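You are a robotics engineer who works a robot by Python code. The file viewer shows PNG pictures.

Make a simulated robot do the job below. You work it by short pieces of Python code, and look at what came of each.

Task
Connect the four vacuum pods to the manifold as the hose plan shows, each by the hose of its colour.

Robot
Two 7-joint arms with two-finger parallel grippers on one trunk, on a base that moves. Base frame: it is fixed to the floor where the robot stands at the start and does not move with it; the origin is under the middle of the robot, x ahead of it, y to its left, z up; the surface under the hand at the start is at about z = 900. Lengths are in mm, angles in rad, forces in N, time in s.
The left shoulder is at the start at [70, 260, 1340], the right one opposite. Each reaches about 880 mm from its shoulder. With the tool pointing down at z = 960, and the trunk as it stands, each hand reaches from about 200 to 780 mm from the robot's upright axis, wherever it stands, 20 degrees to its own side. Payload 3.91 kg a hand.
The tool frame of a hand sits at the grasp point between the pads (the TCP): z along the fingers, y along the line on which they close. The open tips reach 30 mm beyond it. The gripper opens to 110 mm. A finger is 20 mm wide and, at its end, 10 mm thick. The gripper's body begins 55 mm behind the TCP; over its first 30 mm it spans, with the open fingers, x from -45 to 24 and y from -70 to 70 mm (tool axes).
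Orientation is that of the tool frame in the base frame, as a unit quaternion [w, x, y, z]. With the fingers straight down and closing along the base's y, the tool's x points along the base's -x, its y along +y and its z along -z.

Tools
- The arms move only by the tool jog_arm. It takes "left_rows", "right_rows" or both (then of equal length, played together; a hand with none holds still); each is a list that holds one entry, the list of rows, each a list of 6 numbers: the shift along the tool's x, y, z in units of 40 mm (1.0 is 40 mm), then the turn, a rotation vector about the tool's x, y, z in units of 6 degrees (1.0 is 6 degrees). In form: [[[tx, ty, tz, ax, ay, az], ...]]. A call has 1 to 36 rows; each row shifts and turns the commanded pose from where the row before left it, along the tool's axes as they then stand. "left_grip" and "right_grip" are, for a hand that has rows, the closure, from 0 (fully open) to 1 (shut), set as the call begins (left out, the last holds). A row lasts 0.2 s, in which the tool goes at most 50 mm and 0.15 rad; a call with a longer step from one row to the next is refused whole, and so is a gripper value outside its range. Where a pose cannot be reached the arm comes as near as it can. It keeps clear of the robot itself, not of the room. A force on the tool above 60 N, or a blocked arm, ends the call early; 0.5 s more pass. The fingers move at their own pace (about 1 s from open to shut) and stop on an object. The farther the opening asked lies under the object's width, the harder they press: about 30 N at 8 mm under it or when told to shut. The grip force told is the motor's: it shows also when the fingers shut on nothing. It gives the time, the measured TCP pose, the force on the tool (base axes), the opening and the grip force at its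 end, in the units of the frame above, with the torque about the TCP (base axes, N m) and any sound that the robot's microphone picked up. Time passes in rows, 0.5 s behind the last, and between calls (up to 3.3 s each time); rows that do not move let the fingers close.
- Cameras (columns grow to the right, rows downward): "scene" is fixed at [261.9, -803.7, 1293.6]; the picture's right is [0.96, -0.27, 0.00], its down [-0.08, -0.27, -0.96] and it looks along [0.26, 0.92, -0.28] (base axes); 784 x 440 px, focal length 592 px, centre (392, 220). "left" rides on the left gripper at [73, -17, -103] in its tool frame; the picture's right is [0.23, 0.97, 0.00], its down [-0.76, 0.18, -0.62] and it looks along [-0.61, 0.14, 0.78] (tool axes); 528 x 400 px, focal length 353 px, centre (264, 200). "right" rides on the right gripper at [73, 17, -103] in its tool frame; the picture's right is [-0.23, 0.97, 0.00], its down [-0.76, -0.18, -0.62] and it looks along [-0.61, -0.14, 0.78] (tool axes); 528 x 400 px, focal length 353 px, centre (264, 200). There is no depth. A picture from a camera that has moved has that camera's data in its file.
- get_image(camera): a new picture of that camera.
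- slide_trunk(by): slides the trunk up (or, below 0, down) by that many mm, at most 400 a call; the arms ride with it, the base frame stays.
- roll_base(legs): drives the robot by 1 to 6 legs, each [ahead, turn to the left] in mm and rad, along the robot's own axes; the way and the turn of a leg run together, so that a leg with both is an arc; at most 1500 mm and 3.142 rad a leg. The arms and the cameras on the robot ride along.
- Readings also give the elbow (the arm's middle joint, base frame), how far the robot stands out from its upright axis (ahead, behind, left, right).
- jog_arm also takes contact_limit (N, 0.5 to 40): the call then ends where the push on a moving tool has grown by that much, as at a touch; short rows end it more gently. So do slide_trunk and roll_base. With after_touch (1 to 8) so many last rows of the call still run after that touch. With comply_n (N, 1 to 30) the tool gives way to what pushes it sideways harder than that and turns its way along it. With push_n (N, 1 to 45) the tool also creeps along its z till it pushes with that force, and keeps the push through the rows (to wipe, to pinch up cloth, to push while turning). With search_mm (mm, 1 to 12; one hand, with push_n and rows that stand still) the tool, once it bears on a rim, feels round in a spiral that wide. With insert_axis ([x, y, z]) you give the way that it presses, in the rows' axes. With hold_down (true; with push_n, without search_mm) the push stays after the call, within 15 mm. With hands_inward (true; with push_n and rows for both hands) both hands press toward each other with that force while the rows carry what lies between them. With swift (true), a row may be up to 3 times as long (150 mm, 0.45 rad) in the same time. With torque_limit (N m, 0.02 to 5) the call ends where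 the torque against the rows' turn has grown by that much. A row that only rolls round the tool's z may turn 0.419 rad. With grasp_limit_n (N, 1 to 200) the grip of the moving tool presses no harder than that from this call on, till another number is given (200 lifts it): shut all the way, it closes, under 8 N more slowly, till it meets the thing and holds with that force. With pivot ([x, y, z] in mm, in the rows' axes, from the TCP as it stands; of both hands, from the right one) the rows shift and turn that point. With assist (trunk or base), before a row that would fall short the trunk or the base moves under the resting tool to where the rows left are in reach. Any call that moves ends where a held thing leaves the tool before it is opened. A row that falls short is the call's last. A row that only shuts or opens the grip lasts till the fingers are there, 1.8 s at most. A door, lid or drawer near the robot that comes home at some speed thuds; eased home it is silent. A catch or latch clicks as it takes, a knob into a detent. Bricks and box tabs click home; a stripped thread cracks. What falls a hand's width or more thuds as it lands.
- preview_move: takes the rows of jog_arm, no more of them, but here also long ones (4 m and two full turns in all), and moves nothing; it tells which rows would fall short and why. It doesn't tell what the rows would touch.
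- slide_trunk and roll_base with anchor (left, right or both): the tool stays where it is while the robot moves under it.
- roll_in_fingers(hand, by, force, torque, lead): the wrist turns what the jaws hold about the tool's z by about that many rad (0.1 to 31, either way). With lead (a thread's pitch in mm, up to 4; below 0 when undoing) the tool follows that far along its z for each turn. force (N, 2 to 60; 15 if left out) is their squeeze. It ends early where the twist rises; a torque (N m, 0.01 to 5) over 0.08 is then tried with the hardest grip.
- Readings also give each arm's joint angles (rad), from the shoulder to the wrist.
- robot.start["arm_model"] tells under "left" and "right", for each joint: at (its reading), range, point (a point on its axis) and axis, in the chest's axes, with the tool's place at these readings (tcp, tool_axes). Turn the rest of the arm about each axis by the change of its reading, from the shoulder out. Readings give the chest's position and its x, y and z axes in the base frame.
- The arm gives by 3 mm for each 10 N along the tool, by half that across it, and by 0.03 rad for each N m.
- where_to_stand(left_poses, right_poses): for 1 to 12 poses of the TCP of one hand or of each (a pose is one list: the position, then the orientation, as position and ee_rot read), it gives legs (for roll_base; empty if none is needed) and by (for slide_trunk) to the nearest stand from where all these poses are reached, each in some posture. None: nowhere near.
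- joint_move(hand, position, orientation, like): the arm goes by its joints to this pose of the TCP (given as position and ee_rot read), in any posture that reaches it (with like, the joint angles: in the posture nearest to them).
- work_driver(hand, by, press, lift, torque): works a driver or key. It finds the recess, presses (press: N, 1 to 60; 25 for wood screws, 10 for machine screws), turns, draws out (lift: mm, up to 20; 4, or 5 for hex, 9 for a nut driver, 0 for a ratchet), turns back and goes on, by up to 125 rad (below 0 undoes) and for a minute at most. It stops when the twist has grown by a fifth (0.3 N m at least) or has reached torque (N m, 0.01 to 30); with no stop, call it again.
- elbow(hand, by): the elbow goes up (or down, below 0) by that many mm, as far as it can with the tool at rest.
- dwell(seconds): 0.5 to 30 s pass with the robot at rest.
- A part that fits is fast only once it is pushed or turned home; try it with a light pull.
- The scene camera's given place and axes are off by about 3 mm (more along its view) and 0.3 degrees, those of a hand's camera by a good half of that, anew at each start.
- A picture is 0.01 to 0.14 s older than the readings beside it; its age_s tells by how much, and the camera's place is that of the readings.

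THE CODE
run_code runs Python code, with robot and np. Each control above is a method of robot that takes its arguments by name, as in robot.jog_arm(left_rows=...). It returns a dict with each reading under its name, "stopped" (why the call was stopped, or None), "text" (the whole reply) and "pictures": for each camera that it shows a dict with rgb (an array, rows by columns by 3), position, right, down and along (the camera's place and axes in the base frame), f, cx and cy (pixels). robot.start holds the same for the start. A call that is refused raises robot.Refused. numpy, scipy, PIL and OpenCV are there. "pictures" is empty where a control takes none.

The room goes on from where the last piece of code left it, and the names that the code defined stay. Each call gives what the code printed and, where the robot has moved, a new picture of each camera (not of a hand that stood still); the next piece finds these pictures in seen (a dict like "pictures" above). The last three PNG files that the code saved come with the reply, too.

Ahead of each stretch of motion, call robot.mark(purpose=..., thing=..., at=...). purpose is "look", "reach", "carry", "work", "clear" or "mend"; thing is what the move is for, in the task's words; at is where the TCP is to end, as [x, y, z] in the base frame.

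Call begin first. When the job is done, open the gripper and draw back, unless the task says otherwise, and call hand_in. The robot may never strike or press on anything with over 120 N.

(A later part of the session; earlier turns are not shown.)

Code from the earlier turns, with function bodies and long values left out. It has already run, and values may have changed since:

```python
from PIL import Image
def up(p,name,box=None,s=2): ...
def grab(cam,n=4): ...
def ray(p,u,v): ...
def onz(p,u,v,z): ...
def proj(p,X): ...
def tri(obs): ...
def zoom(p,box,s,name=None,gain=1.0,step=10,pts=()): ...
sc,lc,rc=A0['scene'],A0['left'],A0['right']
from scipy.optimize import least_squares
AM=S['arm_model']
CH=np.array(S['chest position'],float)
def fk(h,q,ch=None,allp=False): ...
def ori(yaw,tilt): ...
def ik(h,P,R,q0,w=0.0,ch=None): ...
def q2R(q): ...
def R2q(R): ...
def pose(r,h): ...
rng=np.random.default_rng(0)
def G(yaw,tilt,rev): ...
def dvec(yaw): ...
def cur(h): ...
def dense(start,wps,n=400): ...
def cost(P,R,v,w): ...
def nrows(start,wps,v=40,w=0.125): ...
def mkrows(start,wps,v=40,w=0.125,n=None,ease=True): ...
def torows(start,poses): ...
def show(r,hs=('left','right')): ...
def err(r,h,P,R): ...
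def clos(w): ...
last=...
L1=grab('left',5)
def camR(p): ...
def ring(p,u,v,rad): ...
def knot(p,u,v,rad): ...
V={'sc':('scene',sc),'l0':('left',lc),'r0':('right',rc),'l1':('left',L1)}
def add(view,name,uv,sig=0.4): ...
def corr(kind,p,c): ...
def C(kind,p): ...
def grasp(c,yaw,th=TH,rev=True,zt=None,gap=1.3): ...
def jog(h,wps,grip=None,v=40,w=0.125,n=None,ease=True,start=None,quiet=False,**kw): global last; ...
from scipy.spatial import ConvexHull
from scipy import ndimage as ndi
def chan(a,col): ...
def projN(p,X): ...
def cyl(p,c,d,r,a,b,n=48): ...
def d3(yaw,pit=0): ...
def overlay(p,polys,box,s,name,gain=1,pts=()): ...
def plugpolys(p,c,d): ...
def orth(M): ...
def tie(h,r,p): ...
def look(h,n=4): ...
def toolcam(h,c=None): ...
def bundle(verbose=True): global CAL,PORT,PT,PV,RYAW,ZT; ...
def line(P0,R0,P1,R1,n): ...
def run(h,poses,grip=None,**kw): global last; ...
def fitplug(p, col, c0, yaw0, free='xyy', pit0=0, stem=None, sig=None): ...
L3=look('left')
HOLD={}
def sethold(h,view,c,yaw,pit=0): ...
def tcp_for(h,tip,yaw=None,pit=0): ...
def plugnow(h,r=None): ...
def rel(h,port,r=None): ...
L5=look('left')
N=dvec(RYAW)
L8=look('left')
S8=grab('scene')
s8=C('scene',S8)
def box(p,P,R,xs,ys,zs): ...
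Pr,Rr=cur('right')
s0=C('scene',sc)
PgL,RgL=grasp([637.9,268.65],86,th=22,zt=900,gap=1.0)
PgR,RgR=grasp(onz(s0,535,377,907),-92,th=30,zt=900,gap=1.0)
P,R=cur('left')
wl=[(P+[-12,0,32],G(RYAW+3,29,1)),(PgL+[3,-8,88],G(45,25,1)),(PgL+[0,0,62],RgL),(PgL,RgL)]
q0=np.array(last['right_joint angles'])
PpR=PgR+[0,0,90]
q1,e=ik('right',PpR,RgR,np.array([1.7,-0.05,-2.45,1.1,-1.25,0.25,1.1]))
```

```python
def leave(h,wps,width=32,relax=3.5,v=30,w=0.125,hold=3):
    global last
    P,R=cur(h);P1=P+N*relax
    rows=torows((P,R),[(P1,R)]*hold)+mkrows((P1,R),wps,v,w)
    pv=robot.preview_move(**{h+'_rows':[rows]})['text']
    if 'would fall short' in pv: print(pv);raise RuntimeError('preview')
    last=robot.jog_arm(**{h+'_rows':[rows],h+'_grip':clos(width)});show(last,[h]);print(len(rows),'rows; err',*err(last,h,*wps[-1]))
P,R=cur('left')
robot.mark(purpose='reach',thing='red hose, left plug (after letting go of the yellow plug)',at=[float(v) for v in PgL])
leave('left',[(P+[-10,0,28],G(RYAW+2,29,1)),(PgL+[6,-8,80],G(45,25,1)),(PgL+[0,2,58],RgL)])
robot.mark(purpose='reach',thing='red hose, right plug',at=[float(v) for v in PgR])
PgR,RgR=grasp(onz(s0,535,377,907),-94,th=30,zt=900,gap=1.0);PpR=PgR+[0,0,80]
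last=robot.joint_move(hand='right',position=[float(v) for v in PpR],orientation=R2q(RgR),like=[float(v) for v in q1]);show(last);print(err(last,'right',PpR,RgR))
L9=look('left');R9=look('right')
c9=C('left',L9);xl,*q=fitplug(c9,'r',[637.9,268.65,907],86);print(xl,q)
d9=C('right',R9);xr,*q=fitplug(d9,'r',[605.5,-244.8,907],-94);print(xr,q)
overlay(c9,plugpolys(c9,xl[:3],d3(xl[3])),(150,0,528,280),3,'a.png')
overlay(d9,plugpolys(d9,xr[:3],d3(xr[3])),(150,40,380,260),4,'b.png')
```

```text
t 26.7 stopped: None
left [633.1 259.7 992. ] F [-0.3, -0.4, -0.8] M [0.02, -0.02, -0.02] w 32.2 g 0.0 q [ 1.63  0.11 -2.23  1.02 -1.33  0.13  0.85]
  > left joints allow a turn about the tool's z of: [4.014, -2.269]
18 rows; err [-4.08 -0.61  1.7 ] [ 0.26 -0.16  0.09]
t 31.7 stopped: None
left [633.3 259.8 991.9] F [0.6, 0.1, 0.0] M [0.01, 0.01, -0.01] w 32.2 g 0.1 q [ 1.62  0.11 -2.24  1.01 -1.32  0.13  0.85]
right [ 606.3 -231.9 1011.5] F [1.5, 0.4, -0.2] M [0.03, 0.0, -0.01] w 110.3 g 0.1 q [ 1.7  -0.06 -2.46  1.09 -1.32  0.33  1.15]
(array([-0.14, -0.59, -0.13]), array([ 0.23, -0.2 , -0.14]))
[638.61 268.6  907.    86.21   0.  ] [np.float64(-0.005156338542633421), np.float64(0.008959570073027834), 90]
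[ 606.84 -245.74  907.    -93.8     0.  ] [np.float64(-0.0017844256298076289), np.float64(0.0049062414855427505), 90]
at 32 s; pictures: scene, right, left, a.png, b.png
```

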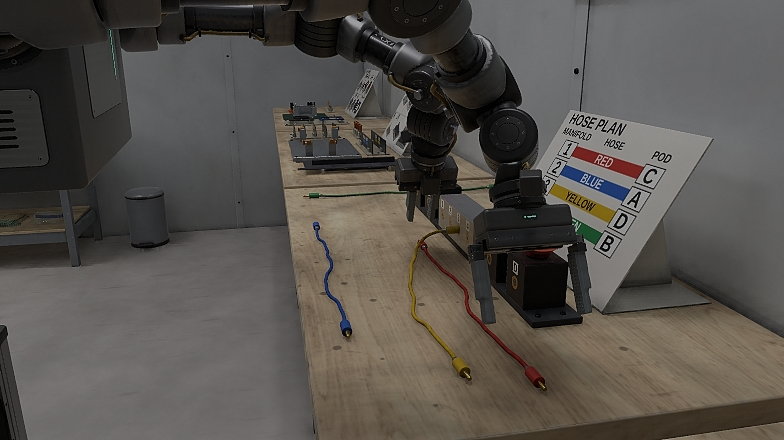

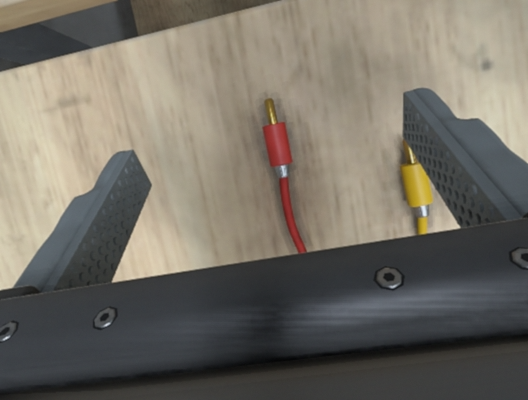

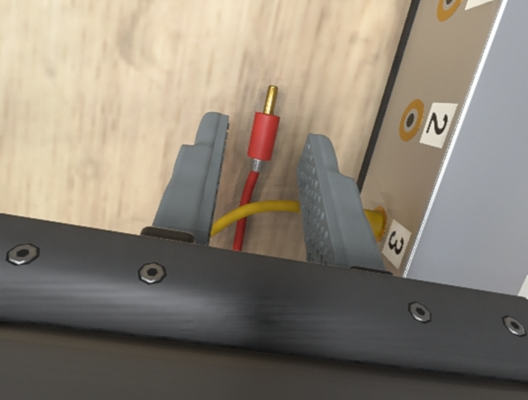

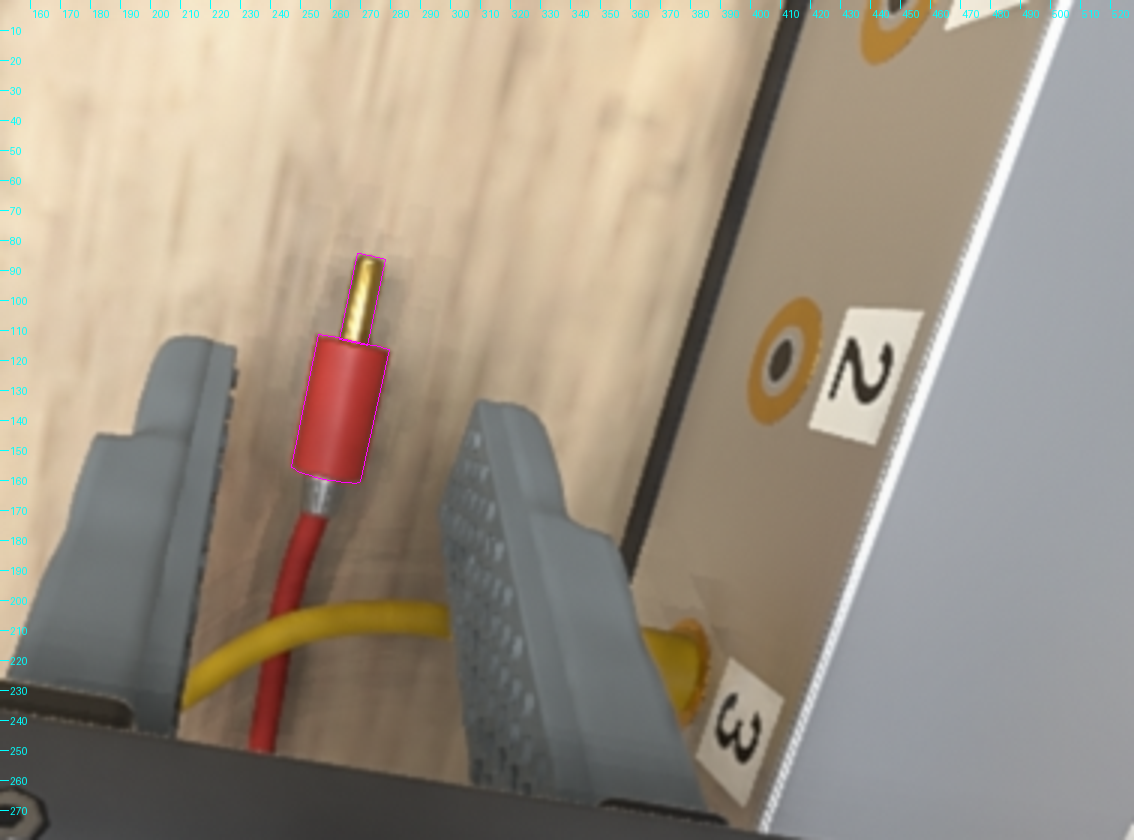

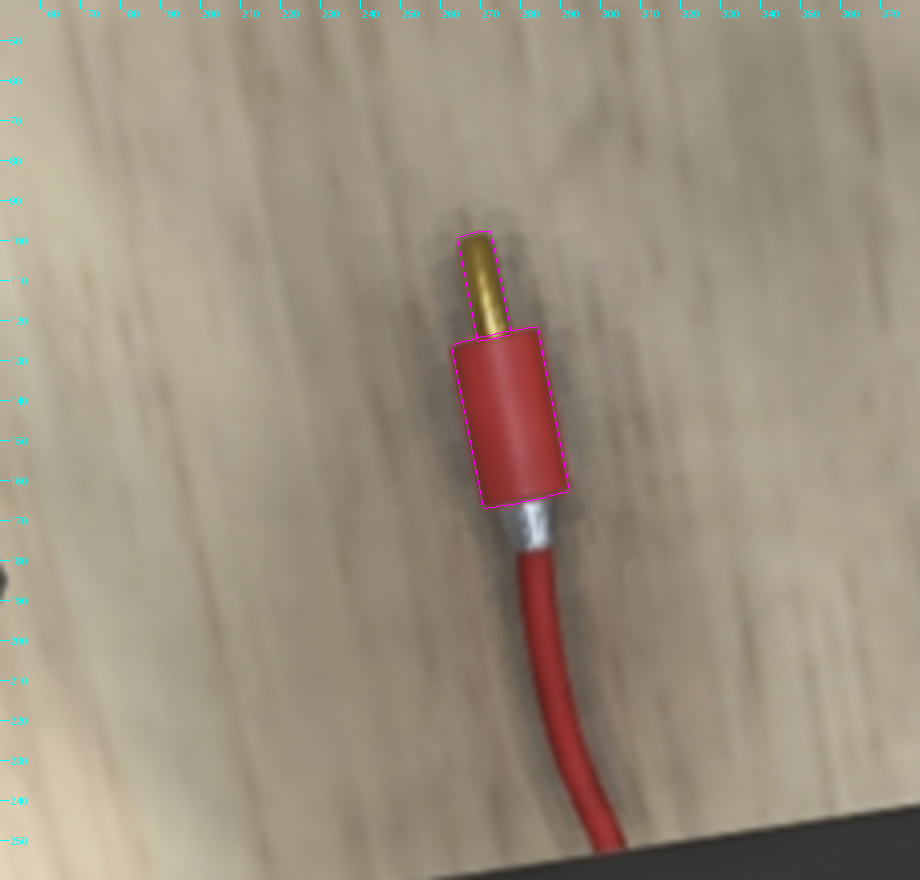

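```python
def jog2(wl,wr,gl=None,gr=None,v=40,w=0.125,n=None,sl=None,sr=None,pre=None,**kw):
    global last
    sl=sl or cur('left');sr=sr or cur('right')
    n=n or max(nrows(sl,wl,v,w),nrows(sr,wr,v,w))
    a=dict(left_rows=[mkrows(sl,wl,v,w,n)],right_rows=[mkrows(sr,wr,v,w,n)])
    if pre: a['left_rows'][0][:0]=pre[0];a['right_rows'][0][:0]=pre[1]
    pv=robot.preview_move(**a)['text']
    if 'would fall short' in pv: print(pv);raise RuntimeError('preview')
    if gl is not None:a['left_grip']=gl
    if gr is not None:a['right_grip']=gr
    last=robot.jog_arm(**a,**kw);show(last);print(n,'rows; err',*err(last,'left',*wl[-1]),*err(last,'right',*wr[-1]))
V['l9']=('left',L9);add('l9','2',ring(L9,411.5,120,24),0.5);add('l9','rc',proj(c9,xl[:3]))
V['r9']=('right',R9);add('r9','rR',proj(d9,xr[:3]));add('sc','rR',(535,377),0.7);add('r9','k4',knot(R9,486,65,10),0.7)
bundle();print(PT['rR'],PT['rc'],PV['r9'],PV['l9'])
c9=C('left',L9);xl,*q=fitplug(c9,'r',xl[:3],86);d9=C('right',R9);xr,*q=fitplug(d9,'r',xr[:3],-94);print(xl,xr)
PgL,RgL=grasp(xl[:2],xl[3],th=22,zt=900,gap=1.2);PgR,RgR=grasp(xr[:2],xr[3],th=30,zt=900,gap=1.4)
robot.mark(purpose='reach',thing='red hose, both plugs',at=[float(v) for v in PgL])
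jog2([(PgL+[0,1.5,25],RgL),(PgL,RgL)],[(PgR+[0,0,25],RgR),(PgR,RgR)],gr=clos(34),n=8)
L10=look('left');R10=look('right')
for h,vw,x0 in (('left',L10,xl),('right',R10,xr)):
    c=C(h,vw);x,*q=fitplug(c,'r',x0[:3],x0[3]);print(h,x,'in tool',vw['R'].T@(x[:3]-vw['P']),fitplug(c,'r',x0[:3],x0[3],free='xyzy')[0])
```

```text
cost 27.6 ZT 899.73 yaw -4.52 dx 0.11 sd [0.39 0.32 0.58 0.   0.37 0.34] s [ 310.26  200.23   83.65   27.88  -27.88  -83.65 -200.45 -310.5 ]
scene [ 2.2   2.94 -5.03] [-0.09  0.29  0.27] 
left [-0.16 -0.51 -0.72] [-0.   -0.11  0.04] [  73.79  -17.35 -103.24]
right [-0.64 -0.33  2.52] [-0.09  0.08 -0.04] [  71.87   16.07 -100.83]
A [728.87 571.32 944.54]; B [720.2  461.63 944.54]; 1 [710.9  345.43 944.54]; 2 [706.5  289.83 944.54]; 3 [702.1  234.24 944.54]; 4 [697.7  178.65 944.54]; C [688.6   62.2  944.54]; D [679.92 -47.5  944.54]; 
[('l0', 'yc', [0.7, -0.0])]
[ 606.4  -245.3   906.76] [638.84 268.6  906.87] [ 0.39  0.18 -0.19 -0.    0.    0.  ] [ 0.1   0.06  0.13 -0.    0.    0.  ]
[638.63 268.61 907.    86.22   0.  ] [ 606.8  -245.6   907.    -93.71    0.  ]
t 33.5 stopped: None
left [639.1 259.7 933. ] F [-0.7, 0.5, 0.6] M [-0.02, -0.02, 0.01] w 32.1 g 0.0 q [ 1.49  0.04 -2.29  0.82 -1.25  0.14  0.79]
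right [ 607.7 -231.4  930.3] F [-0.6, 0.8, -0.6] M [0.01, -0.02, 0.0] w 34.1 g 0.0 q [ 1.5  -0.11 -2.5   0.84 -1.28  0.29  1.06]
  > left joints allow a turn about the tool's z of: [3.84, -2.443]
  > right joints allow a turn about the tool's z of: [2.094, -4.014]
8 rows; err [1.16 1.43 0.5 ] [ 0.43 -0.07  0.23] [ 0.02  0.68 -1.73] [-0.09  0.23 -0.13]
left [639.71 269.63 907.    86.22   0.  ] in tool [-0.69  0.01 27.83] [639.86 269.36 905.63  86.05   0.  ]
right [ 606.06 -245.11  907.    -93.76    0.  ] in tool [ 0.3   0.55 27.08] [ 606.18 -245.12  905.8   -93.8     0.  ]
at 34 s; pictures: scene, right, left
```

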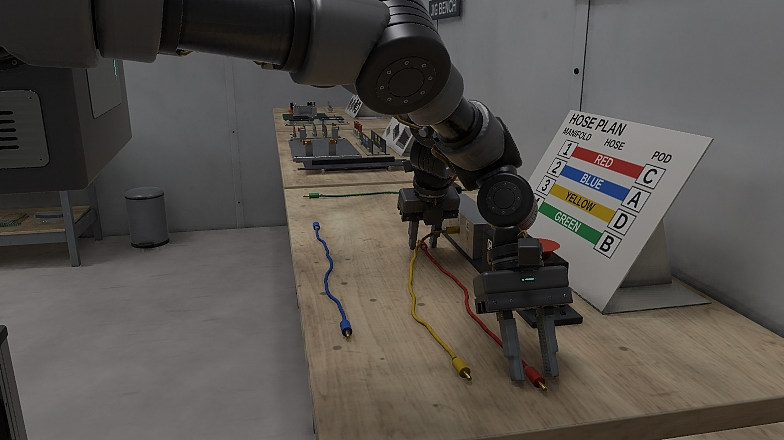

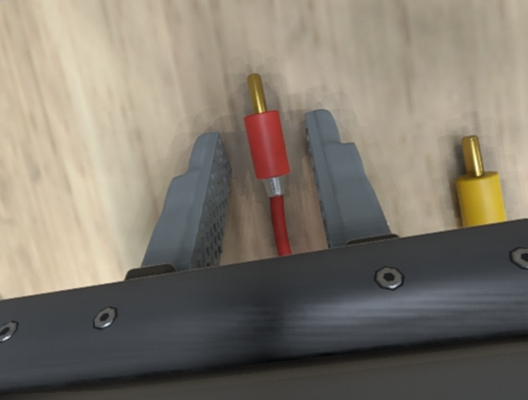

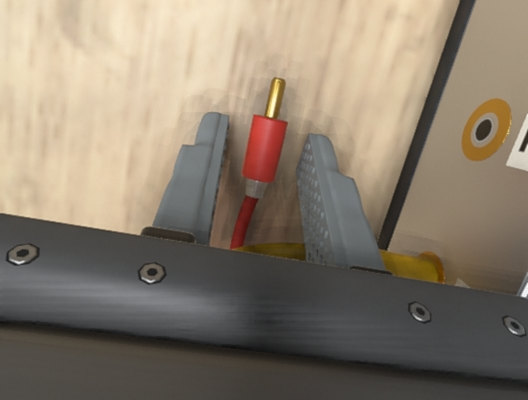

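```python
print('scale check at touch',fitplug(C('left',L3),'r',[637.9,268.6,907],86,free='xyzy')[0],fitplug(C('left',L3),'y',[561.6,274.8,907],86,free='xyzy')[0])
z=[[[0.]*6]*4]
last=robot.jog_arm(left_rows=z,right_rows=z,left_grip=1.0,right_grip=1.0);show(last)
L11=look('left');R11=look('right')
ims=[]
for h,vw,v0,x0 in (('left',L11,L10,xl),('right',R11,R10,xr)):
    x=fitplug(C(h,v0),'r',x0[:3],x0[3],free='xyzy')[0];x[2]=(x[2]+0.6+907)/2
    sethold(h,v0,x[:3],x[3]);c=C(h,vw);ct,dt=HOLD[h]
    overlay(c,plugpolys(c,vw['P']+vw['R']@ct,vw['R']@dt),(210,60,330,210),5,'t.png');ims.append(Image.open('t.png').copy())
im=Image.new('RGB',(1200,750));im.paste(ims[0],(0,0));im.paste(ims[1],(600,0));im.save('t.png')
```

```text
scale check at touch [637.85 268.58 907.71  85.91   0.  ] [561.45 274.78 908.1   86.3    0.  ]
t 34.9 stopped: None
left [639.2 259.8 932.8] F [-0.3, 0.0, 0.1] M [0.0, 0.03, -0.02] w 13.5 g 29.7 q [ 1.49  0.04 -2.29  0.81 -1.25  0.14  0.79]
right [ 607.7 -231.3  930.3] F [0.9, 0.0, 1.0] M [0.03, 0.02, 0.0] w 13.6 g 30.0 q [ 1.5  -0.11 -2.49  0.85 -1.28  0.28  1.06]
  > left joints allow a turn about the tool's z of: [3.84, -2.443]
  > right joints allow a turn about the tool's z of: [2.094, -4.014]
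hold [-1.07  0.   28.09] [0.92 0.   0.38] tilt 22.356847678483547
hold [ 0.16  0.   27.34] [0.87 0.   0.5 ] tilt 29.98228867258247
at 35 s; pictures: scene, right, left, t.png
```

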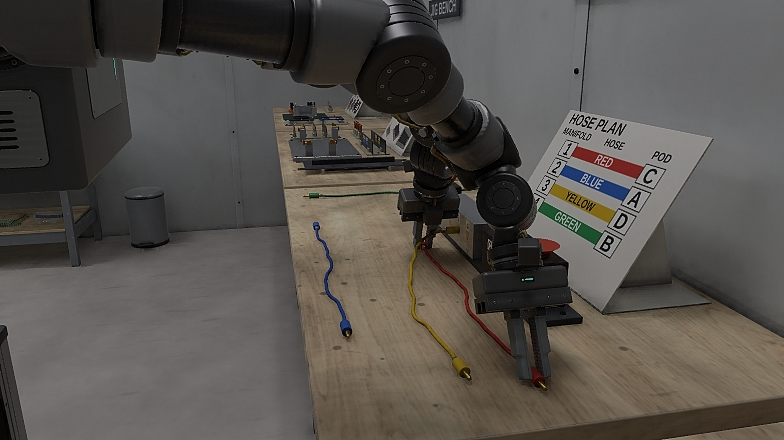

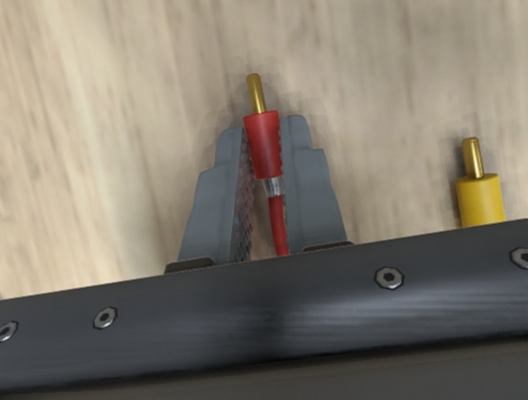

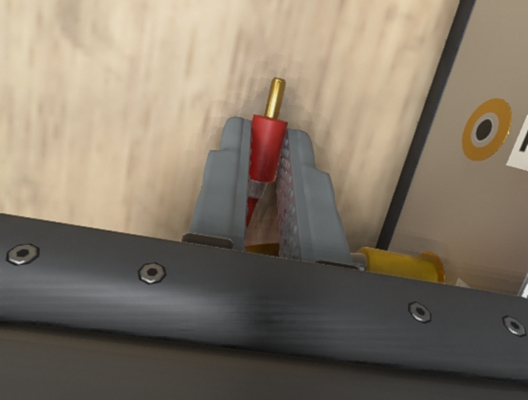

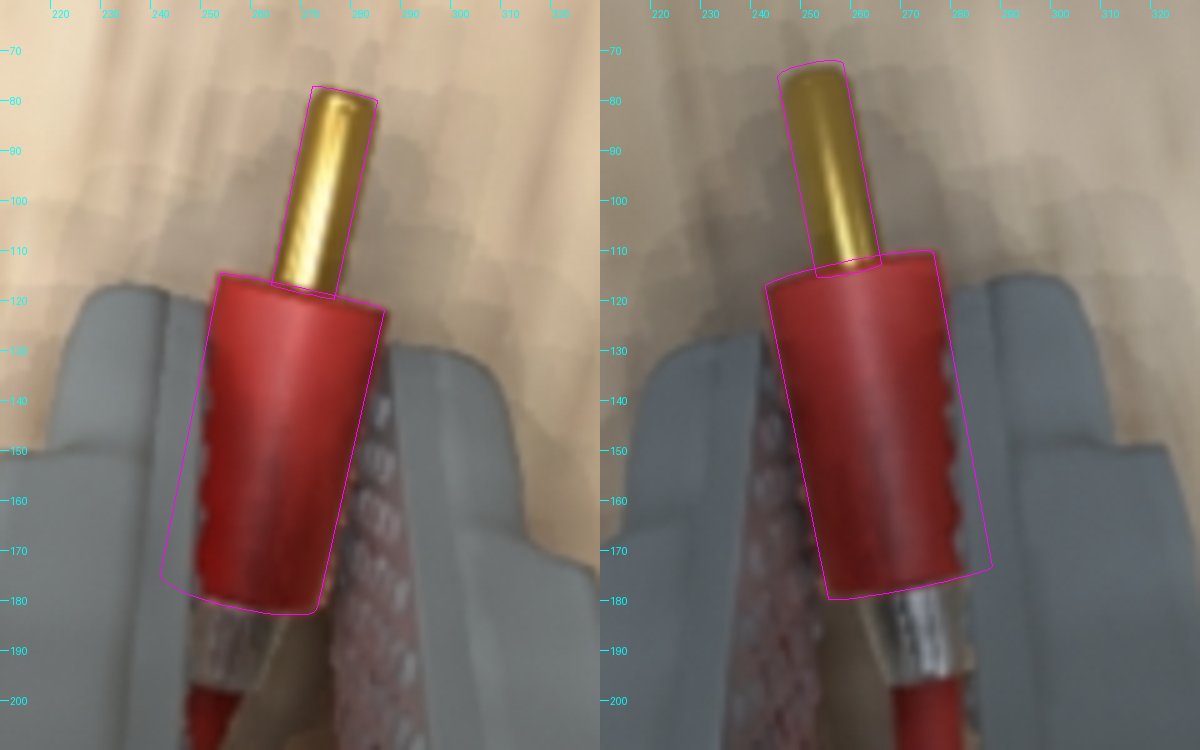

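```python
N=dvec(RYAW)
PiL,RiL=tcp_for('left',PORT['1']-N*12);PiR,RiR=tcp_for('right',PORT['C']-N*9);print(PiL,PiR)
Pl,Rl=cur('left');Pr,Rr=cur('right')
robot.mark(purpose='carry',thing='red hose to manifold port 1 and pod C',at=[float(v) for v in tcp_for('left',PORT['1']+N*16)[0]])
wl=[(Pl+[-3,16,24],G(84,22,1)),([630,318,972],G(48,22,1)),(PiL-N*15+[0,-2,2],G(RYAW+8,22,1)),(PiL,RiL)]
wr=[(Pr+[-3,6,35],G(-88,30,1)),([588,-150,1015],G(-55,30,1)),([580,-30,1020],G(-22,30,1)),(PiR-N*25+[0,-8,10],G(RYAW-2,30,1)),(PiR,RiR)]
jog2(wl,wr,v=28,w=0.11)
L12=look('left');R12=look('right');S12=grab('scene')
print(rel('left','1'),rel('right','C'))
def chk(h,vw,port,name):
    c=C(h,vw);ct,dt=HOLD[h];cc=vw['P']+vw['R']@ct;d=vw['R']@dt
    overlay(c,plugpolys(c,cc,d),(190,10,350,190),6,name,pts=[proj(c,PORT[port])]);print(port,proj(c,PORT[port]))
chk('left',L12,'1','a.png');chk('right',R12,'C','b.png')
s=C('scene',S12);overlay(s,plugpolys(s,*plugnow('left'))+plugpolys(s,*plugnow('right')),(405,190,515,280),10,'c.png',gain=2,pts=[proj(s,PORT[k]) for k in '1C'])
```

```text
[660.36 349.43 970.92] [636.96  66.29 968.14]
t 39.2 stopped: None
left [660.7 348.3 969.5] F [0.3, 0.2, -0.5] M [0.01, 0.02, -0.01] w 13.5 g 30.1 q [ 1.61  0.64 -2.15  1.37 -0.72 -0.11 -0.89]
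right [637.7  66.6 970.2] F [0.8, 0.6, -0.2] M [0.04, -0.01, -0.01] w 13.6 g 29.5 q [ 1.49 -0.3  -2.05  0.93 -1.05 -0.31 -0.2 ]
  > left joints allow a turn about the tool's z of: [2.269, -4.363]
  > right joints allow a turn about the tool's z of: [5.585, -2.967]
19 rows; err [ 0.34 -1.13 -1.42] [-0.38  0.34  0.01] [0.74 0.31 2.06] [-0.03 -0.06 -0.23]
[-11.72  -1.28  -1.63] [-8.26  0.18  2.11]
1 [283.09  47.04]
C [249.21  54.18]
at 39 s; pictures: scene, right, left, a.png, b.png, c.png
```

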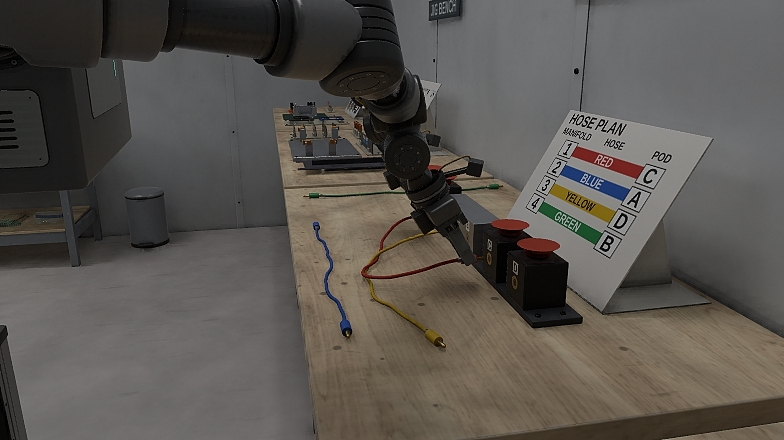

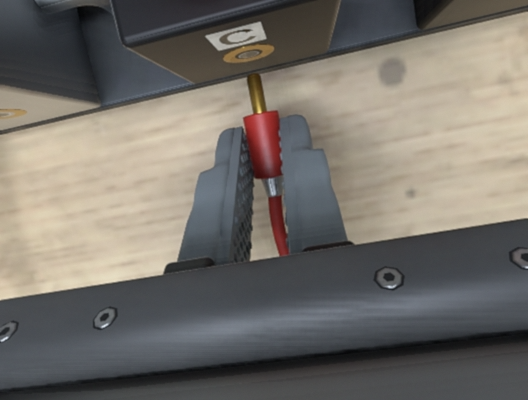

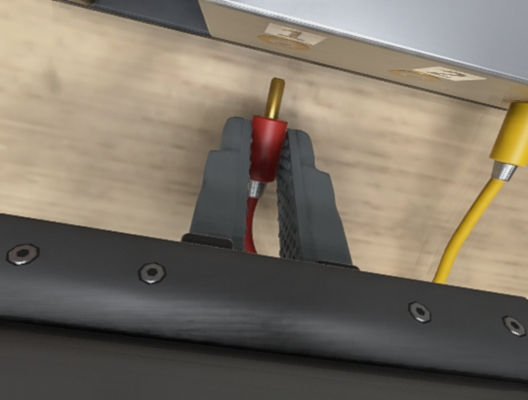

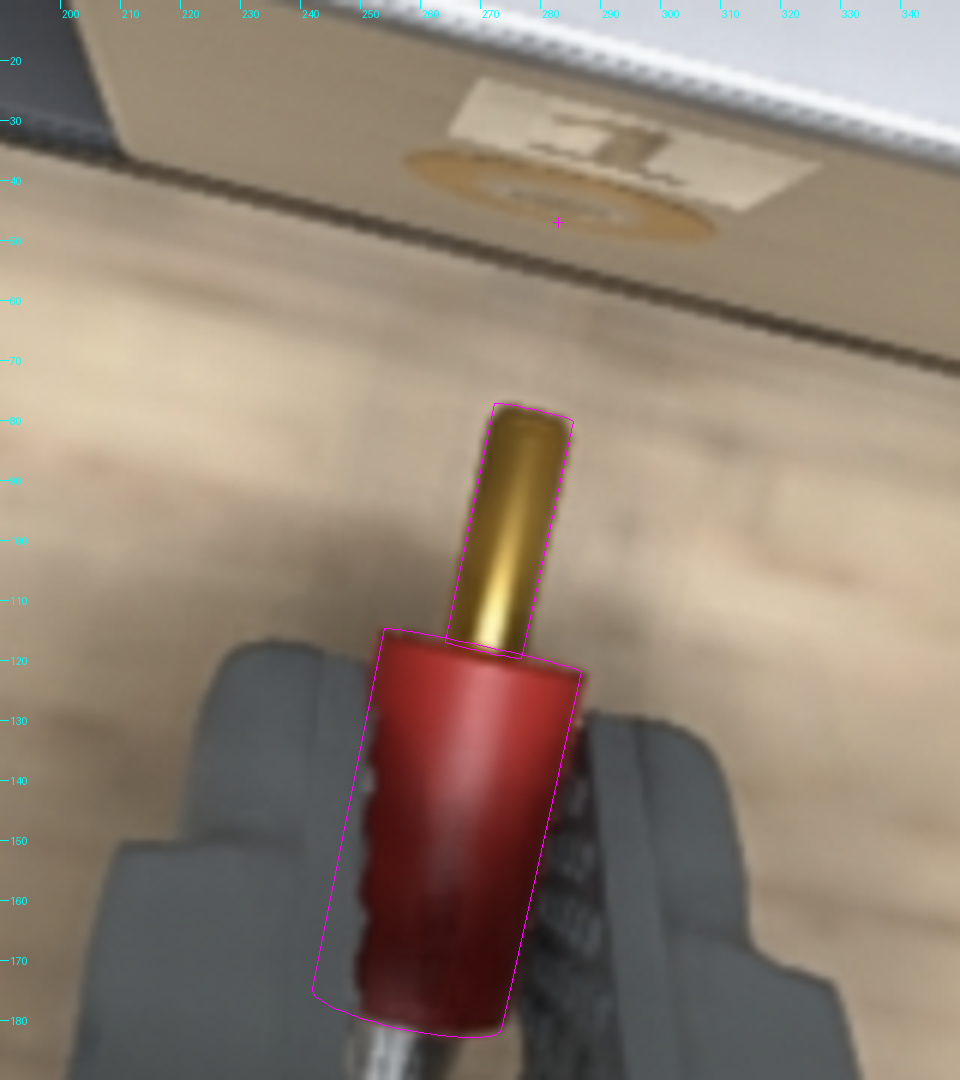

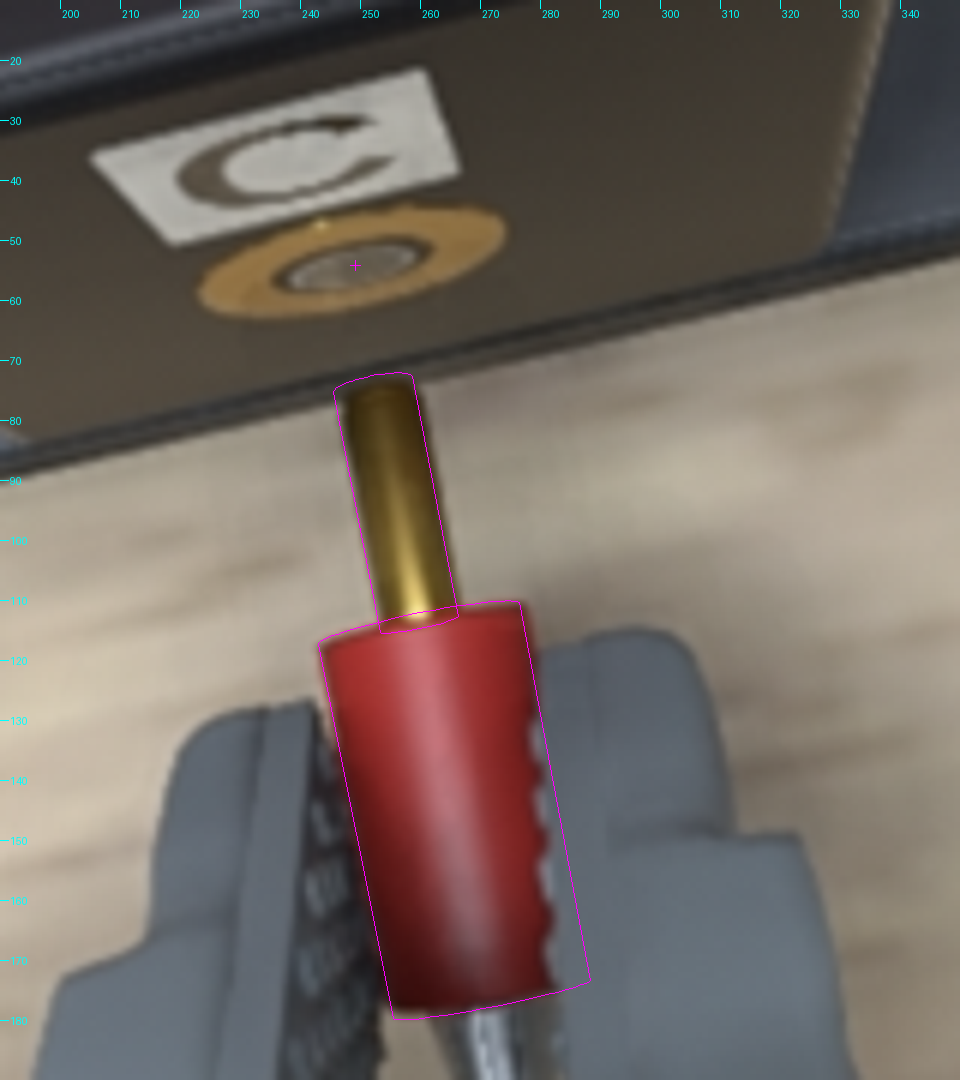

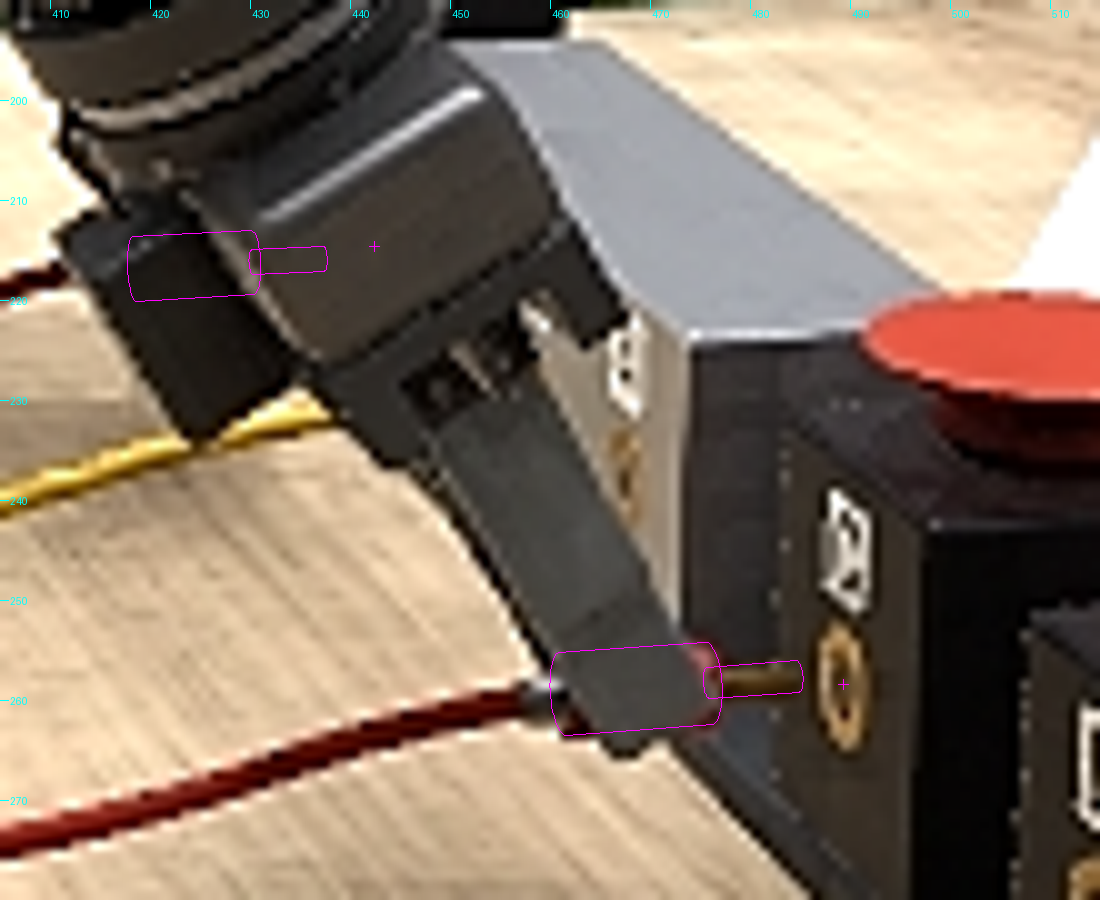

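```python
RO=10.0
def ringpoly(p,X,r,n=60):
    t=np.linspace(0,2*np.pi,n,endpoint=False);return projN(p,X+r*(np.outer(np.cos(t),dvec(RYAW+90))+np.outer(np.sin(t),[0,0,1.])))
def fitring(p,X0,r0=10,freer=False,w=(3,3,3),fixn=False):
    a=p['rgb'];g=(a[...,0]-a[...,2])/(a.sum(2)+30)*3;x=np.r_[X0,r0].astype(float)
    for rg in (6,4,2.5,2):
        poly=ringpoly(p,x[:3],x[3]);T=np.roll(poly,-1,0)-np.roll(poly,1,0);n=np.column_stack([T[:,1],-T[:,0]]);n/=np.linalg.norm(n,axis=1)[:,None]
        n*=np.sign(((poly-poly.mean(0))*n).sum(1))[:,None];E=[]
        for q,m in zip(poly,n):
            t=np.arange(-rg,rg+.01,.1);pr=ndi.map_coordinates(g,[q[1]+m[1]*t-.5,q[0]+m[0]*t-.5],order=3,mode='nearest');d=-ndi.gaussian_filter1d(pr,4,order=1);k=np.argmax(d)
            if 0<k<len(t)-1 and d[k]>0.003:E.append(q+m*t[k])
        E=np.array(E)
        def res(y):
            h=ConvexHull(ringpoly(p,y[:3],y[3],120)).equations
            return np.r_[(E@h[:,:2].T+h[:,2]).max(1),(y[:3]-X0)/np.array(w)*0.5,(y[3]-r0)*(0.01 if freer else 100)]
        x=least_squares(res,x,loss='cauchy',f_scale=0.5,diff_step=1e-6).x
    return x,len(E)
for nm,h,vw,k in [('l1','left',V['l1'][1],'1'),('l1','left',V['l1'][1],'2'),('l9','left',L9,'2'),('l10','left',L10,'2'),('l5','left',L5,'3'),('l5','left',L5,'4'),('l12','left',L12,'1'),('r12','right',R12,'C')]:
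    x,n=fitring(C(h,vw),PORT[k],freer=True,w=(1,1,0.05));print(nm,k,x[:3]-PORT[k],x[3],n)
```

```text
l1 1 [0.27 1.05 0.  ] 10.049895236087828 60
l1 2 [0.24 0.71 0.  ] 10.001661169284596 60
l9 2 [-0.39 -0.06 -0.  ] 10.172332867971782 60
l10 2 [0.78 0.8  0.  ] 10.296330027199316 60
l5 3 [-0.96 -0.56 -0.  ] 10.24642039928312 60
l5 4 [-0.93 -0.15 -0.  ] 10.283601319089867 60
l12 1 [1.42 0.06 0.  ] 10.48040339601354 60
r12 C [0.53 0.1  0.  ] 10.803938373237399 60
at 39 s; pictures: none, as the robot has not moved
```

```python
def insert(h,port,gap,lat,dz,thing,over=7,lim=26):
    P,R=cur(h);T=dvec(RYAW+90)
    robot.mark(purpose='work',thing=thing,at=[float(v) for v in P+N*(gap+16)+T*lat+[0,0,dz]])
    P1=P+N*(gap-4)+T*lat+[0,0,dz];P2=P1+N*16;P3=P2+N*(4+over)+[0,0,-1.0]
    run(h,line(P,R,P1,R,2)+line(P1,R,P2,R,8)+line(P2,R,P3,R,8),contact_limit=lim);print(rel(h,port))
def tug(h,port,thing,target=7):
    P,R=cur(h);f=np.array(last[h+'_ft_force'])@N
    robot.mark(purpose='work',thing=thing,at=[float(v) for v in P])
    e=P-N*(target-f)/2.0+[0,0,0.8]
    run(h,line(P,R,e,R,4)+[(e,R)]*2);print(rel(h,port))
insert('left','1',13.0,1.0,1.0,'push red plug into port 1')
L13=look('left');zoom(L13,(200,60,360,200),5,'a.png')
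```

```text
t 43.2 stopped: None
left [688.2 346.6 970. ] F [-14.8, 1.1, 0.2] M [-0.03, 0.34, -0.04] w 13.5 g 29.8 q [ 1.58  0.56 -2.15  1.19 -0.73  0.   -0.93]
  > left joints allow a turn about the tool's z of: [2.269, -6.283]
  > heard: snap
[15.5  -0.82 -1.59]
at 43 s; pictures: scene, left, a.png
```

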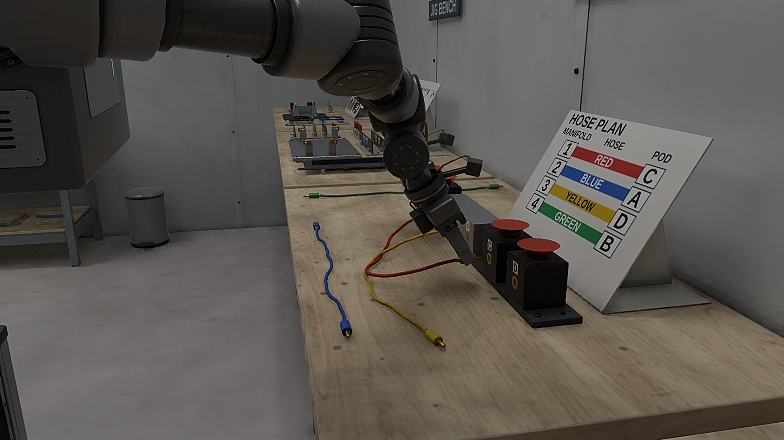

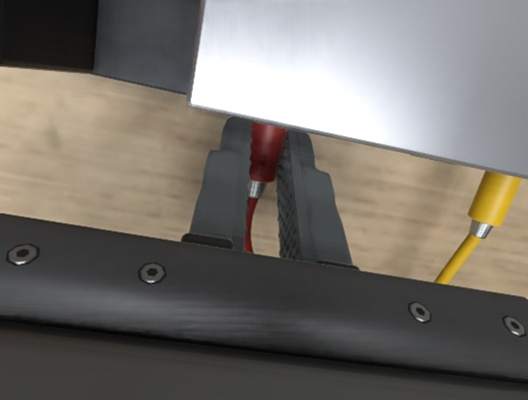

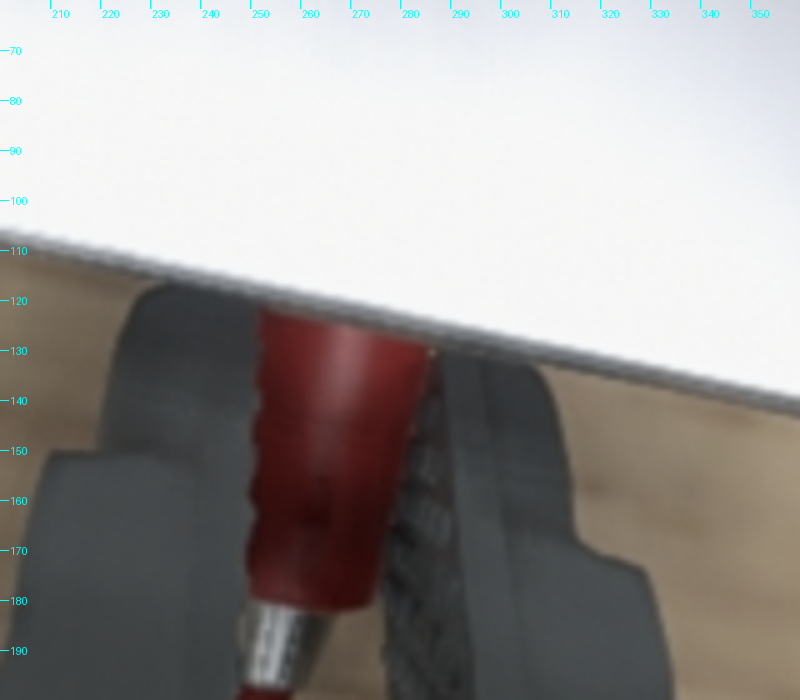

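```python
tug('left','1','light pull on red plug in port 1')
insert('right','C',8.7,0.1,-1.3,'push red plug into pod C')
R13=look('right');zoom(R13,(180,60,340,200),5,'a.png')
```

```text
t 44.4 stopped: None
left [687.8 346.6 969.5] F [6.1, 0.0, -2.3] M [0.01, -0.03, 0.02] w 13.5 g 29.4 q [ 1.59  0.58 -2.14  1.23 -0.72 -0.04 -0.92]
  > left joints allow a turn about the tool's z of: [2.269, -6.283]
[15.49 -0.84 -1.55]
t 48.4 stopped: None
right [662.4  63.9 969.7] F [-16.2, -4.1, 8.4] M [-0.06, 0.19, -0.13] w 13.6 g 29.9 q [ 1.44 -0.35 -2.03  0.7  -1.03 -0.25 -0.37]
  > right joints allow a turn about the tool's z of: [5.411, -2.793]
  > heard: snap
[16.34 -0.84  1.19]
at 48 s; pictures: scene, right, a.png
```

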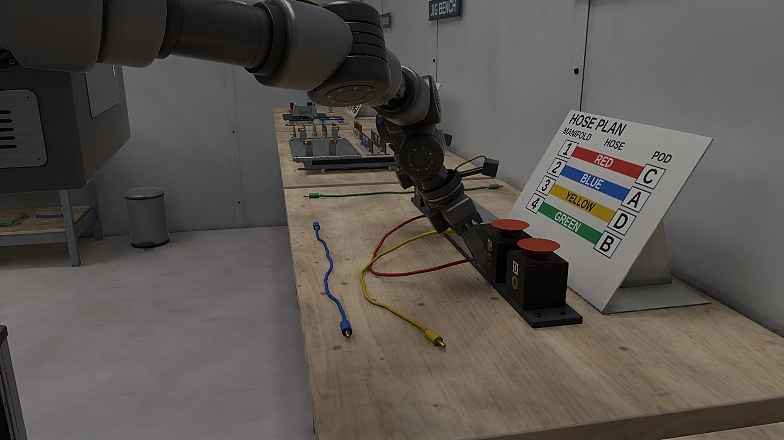

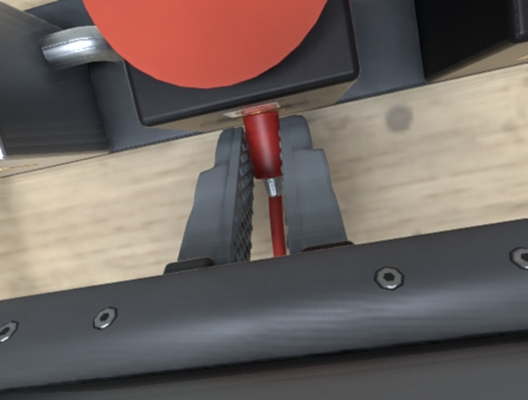

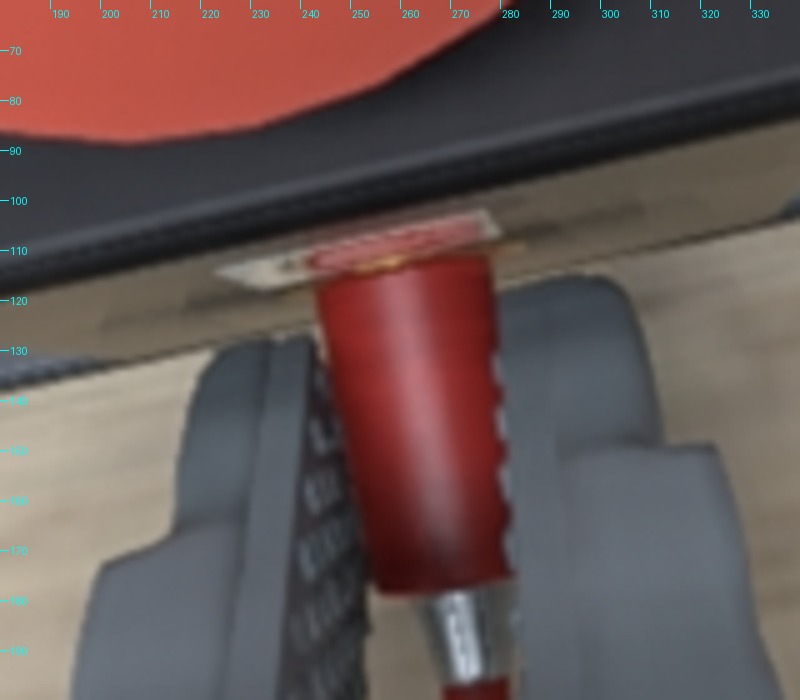

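```python
P,R=cur('right');robot.mark(purpose='work',thing='light pull on red plug in pod C',at=[float(v) for v in P])
e=P-N*10.5+[0,-0.5,2.0]
run('right',line(P,R,e,R,4)+[(e,R)]*2);print(rel('right','C'))
S14=grab('scene');s=C('scene',S14)
zoom(S14,(340,200,500,370),6,'a.png',gain=1.7)
l0=C('left',V['l0'][1])
xg,*q=fitplug(l0,'g',onz(l0,436.3,110.3,907),178);print('green',xg,q,onz(l0,448,91,907),onz(s,314,195.3,907))
xb,*q=fitplug(l0,'b',onz(l0,243.3,31,907),88);print('blue',xb,q)
print('rail corner',onz(l0,310,218.5,911),onz(l0,296,249,911))
for th in (0,5):
    Pg,Rg=grasp(xg[:2],xg[3],th=th,rev=False,zt=900,gap=1.3)
    P,R=cur('left');print(Pg,robot.preview_move(left_rows=[mkrows((P,R),[(P+[-15,0,40],R),(Pg+[0,-10,90],Rg),(Pg,Rg)])])['text'])
```

```text
t 49.6 stopped: None
right [661.9  63.6 969.3] F [5.1, 0.6, 0.5] M [0.04, -0.11, 0.04] w 13.6 g 29.4 q [ 1.45 -0.33 -2.02  0.76 -1.03 -0.29 -0.34]
  > right joints allow a turn about the tool's z of: [5.411, -2.967]
[16.1  -1.04  1.21]
green [494.87 749.23 907.   173.97   0.  ] [np.float64(-0.4164757450224954), np.float64(0.4164757450224954), 90] [465.26 750.84 907.  ] [494.41 753.71 907.  ]
blue [453.95 461.85 907.    84.94   0.  ] [np.float64(-0.2473758345224759), np.float64(0.24810098947761006), 90]
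rail corner [729.03 635.72 911.  ] [809.57 633.4  911.  ]
[494.87 749.23 931.3 ] left hand would fall short: row 14, 16 (row 14: joint 3 at its end (1 is at the shoulder); short by 8.0 mm and 0.0 rad; another posture of the arm reaches the last pose; with assist the robot looks for a place from which the rows are in reach)
[497.23 748.98 932.  ] left hand would fall short: row 13, 14, 16 (row 13: joint 3 at its end (1 is at the shoulder); short by 19.0 mm and 0.035 rad; another posture of the arm reaches the last pose; with assist the robot looks for a place from which the rows are in reach)
at 50 s; pictures: scene, a.png
```

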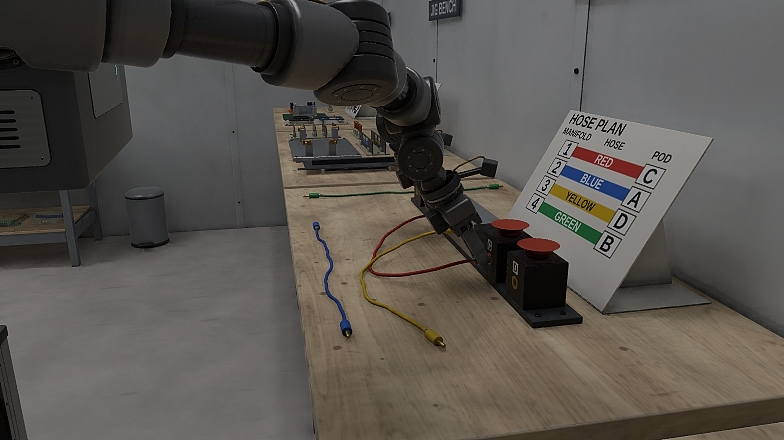

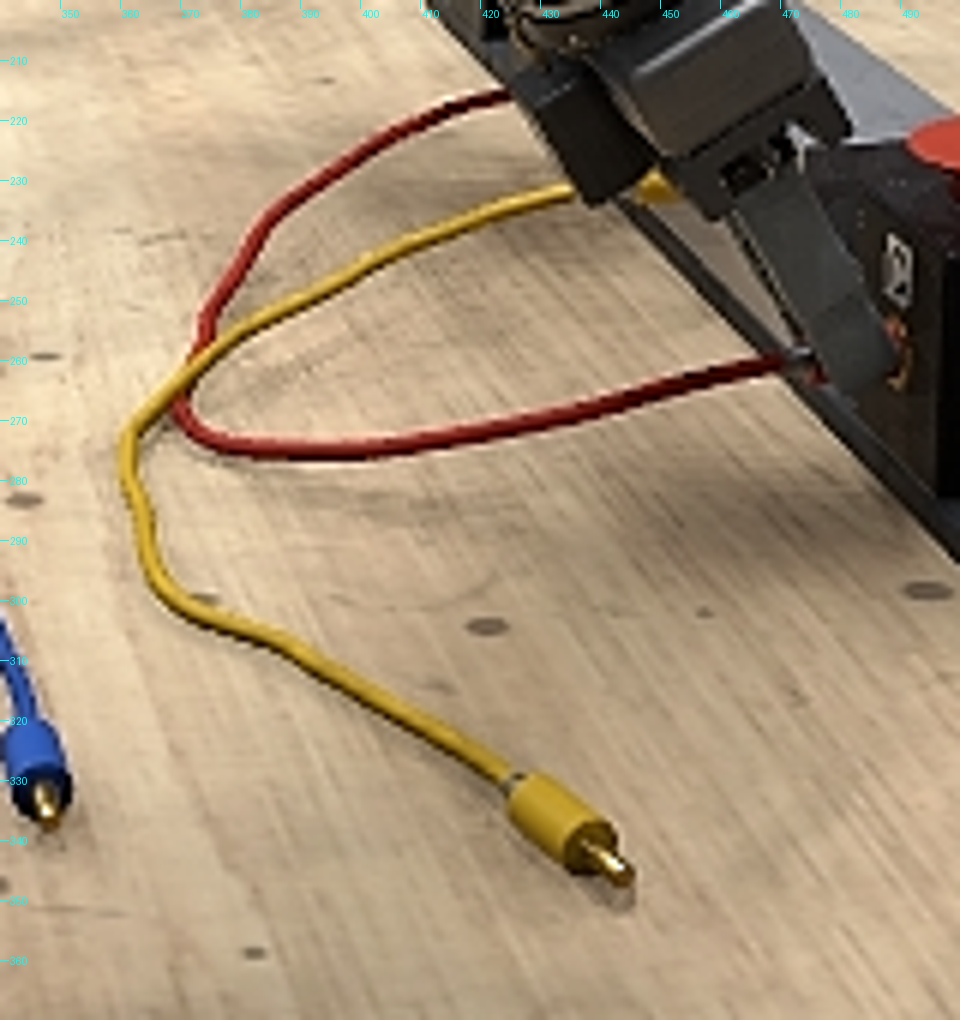

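```python
a=onz(s,444.3,346,907);b=onz(s,425.3,330,907);yR=onz(s,433.7,337.3,907);yawR=np.degrees(np.arctan2(*(a-b)[1::-1]));print(yR,yawR)
Pg,Rg=grasp(xg[:2],176,th=0,rev=False,zt=900,gap=1.3)
print(robot.where_to_stand(left_poses=[[float(v) for v in Pg]+R2q(Rg)])['text'])
rg=np.array(AM['left']['range'])
for dz in (60,0,-60,-120,-180):
  for dx in (0,40):
    sol=[]
    for i in range(10):
        q,e=ik('left',Pg,Rg,np.array([1.3,.8,-2.3,.6,-.7,.9,-1.5])+rng.normal(0,.3,7),ch=CH+[dx,0,dz]);sol.append((round(e,1),q))
    sol.sort(key=lambda s:(s[0],s[1][2]));ok=[q for e,q in sol if e<.5];print(dz,dx,len(ok),sol[0],ok[-1] if ok else '')
print(last['chest position'],last['trunk travel left (down, up)'])
```

```text
[ 523.67 -113.57  907.  ] -80.1861619604388
legs: [[0.0, 1.107], [167.7, 0.0], [0.0, -1.107]]
by: 0.0
60 0 0 (np.float64(14.3), array([ 1.08,  0.77, -2.57,  0.14, -0.36,  1.  , -1.29])) 
60 40 10 (np.float64(0.0), array([ 1.18,  0.87, -2.56,  0.37, -0.44,  0.89, -1.39])) [ 1.1   0.82 -2.48  0.2  -0.53  0.97 -1.49]
0 0 0 (np.float64(5.4), array([ 1.25,  0.79, -2.57,  0.19, -0.66,  1.02, -1.56])) 
0 40 10 (np.float64(0.0), array([ 1.44,  0.96, -2.51,  0.59, -0.75,  0.74, -1.64])) [ 1.29  0.89 -2.28  0.31 -0.97  0.77 -1.9 ]
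-60 0 0 (np.float64(3.0), array([ 1.43,  0.82, -2.57,  0.28, -0.92,  0.97, -1.78])) 
-60 40 10 (np.float64(0.0), array([ 1.67,  1.02, -2.57,  0.72, -0.9 ,  0.68, -1.72])) [ 1.46  0.95 -2.14  0.38 -1.22  0.58 -2.09]
-120 0 0 (np.float64(4.5), array([ 1.61,  0.85, -2.57,  0.34, -1.13,  0.9 , -1.94])) 
-120 40 10 (np.float64(0.0), array([ 1.78,  1.03, -2.44,  0.67, -1.19,  0.6 , -1.93])) [ 1.59  0.95 -2.09  0.31 -1.41  0.49 -2.24]
-180 0 0 (np.float64(8.9), array([ 1.77,  0.86, -2.57,  0.37, -1.3 ,  0.82, -2.06])) 
-180 40 8 (np.float64(0.0), array([ 1.93,  1.  , -2.53,  0.64, -1.31,  0.64, -2.01])) [ 1.8   0.97 -2.3   0.42 -1.47  0.54 -2.21]
[2.0, 0.9, 1340.3] [-849.0, 91.0]
at 50 s; pictures: scene
```

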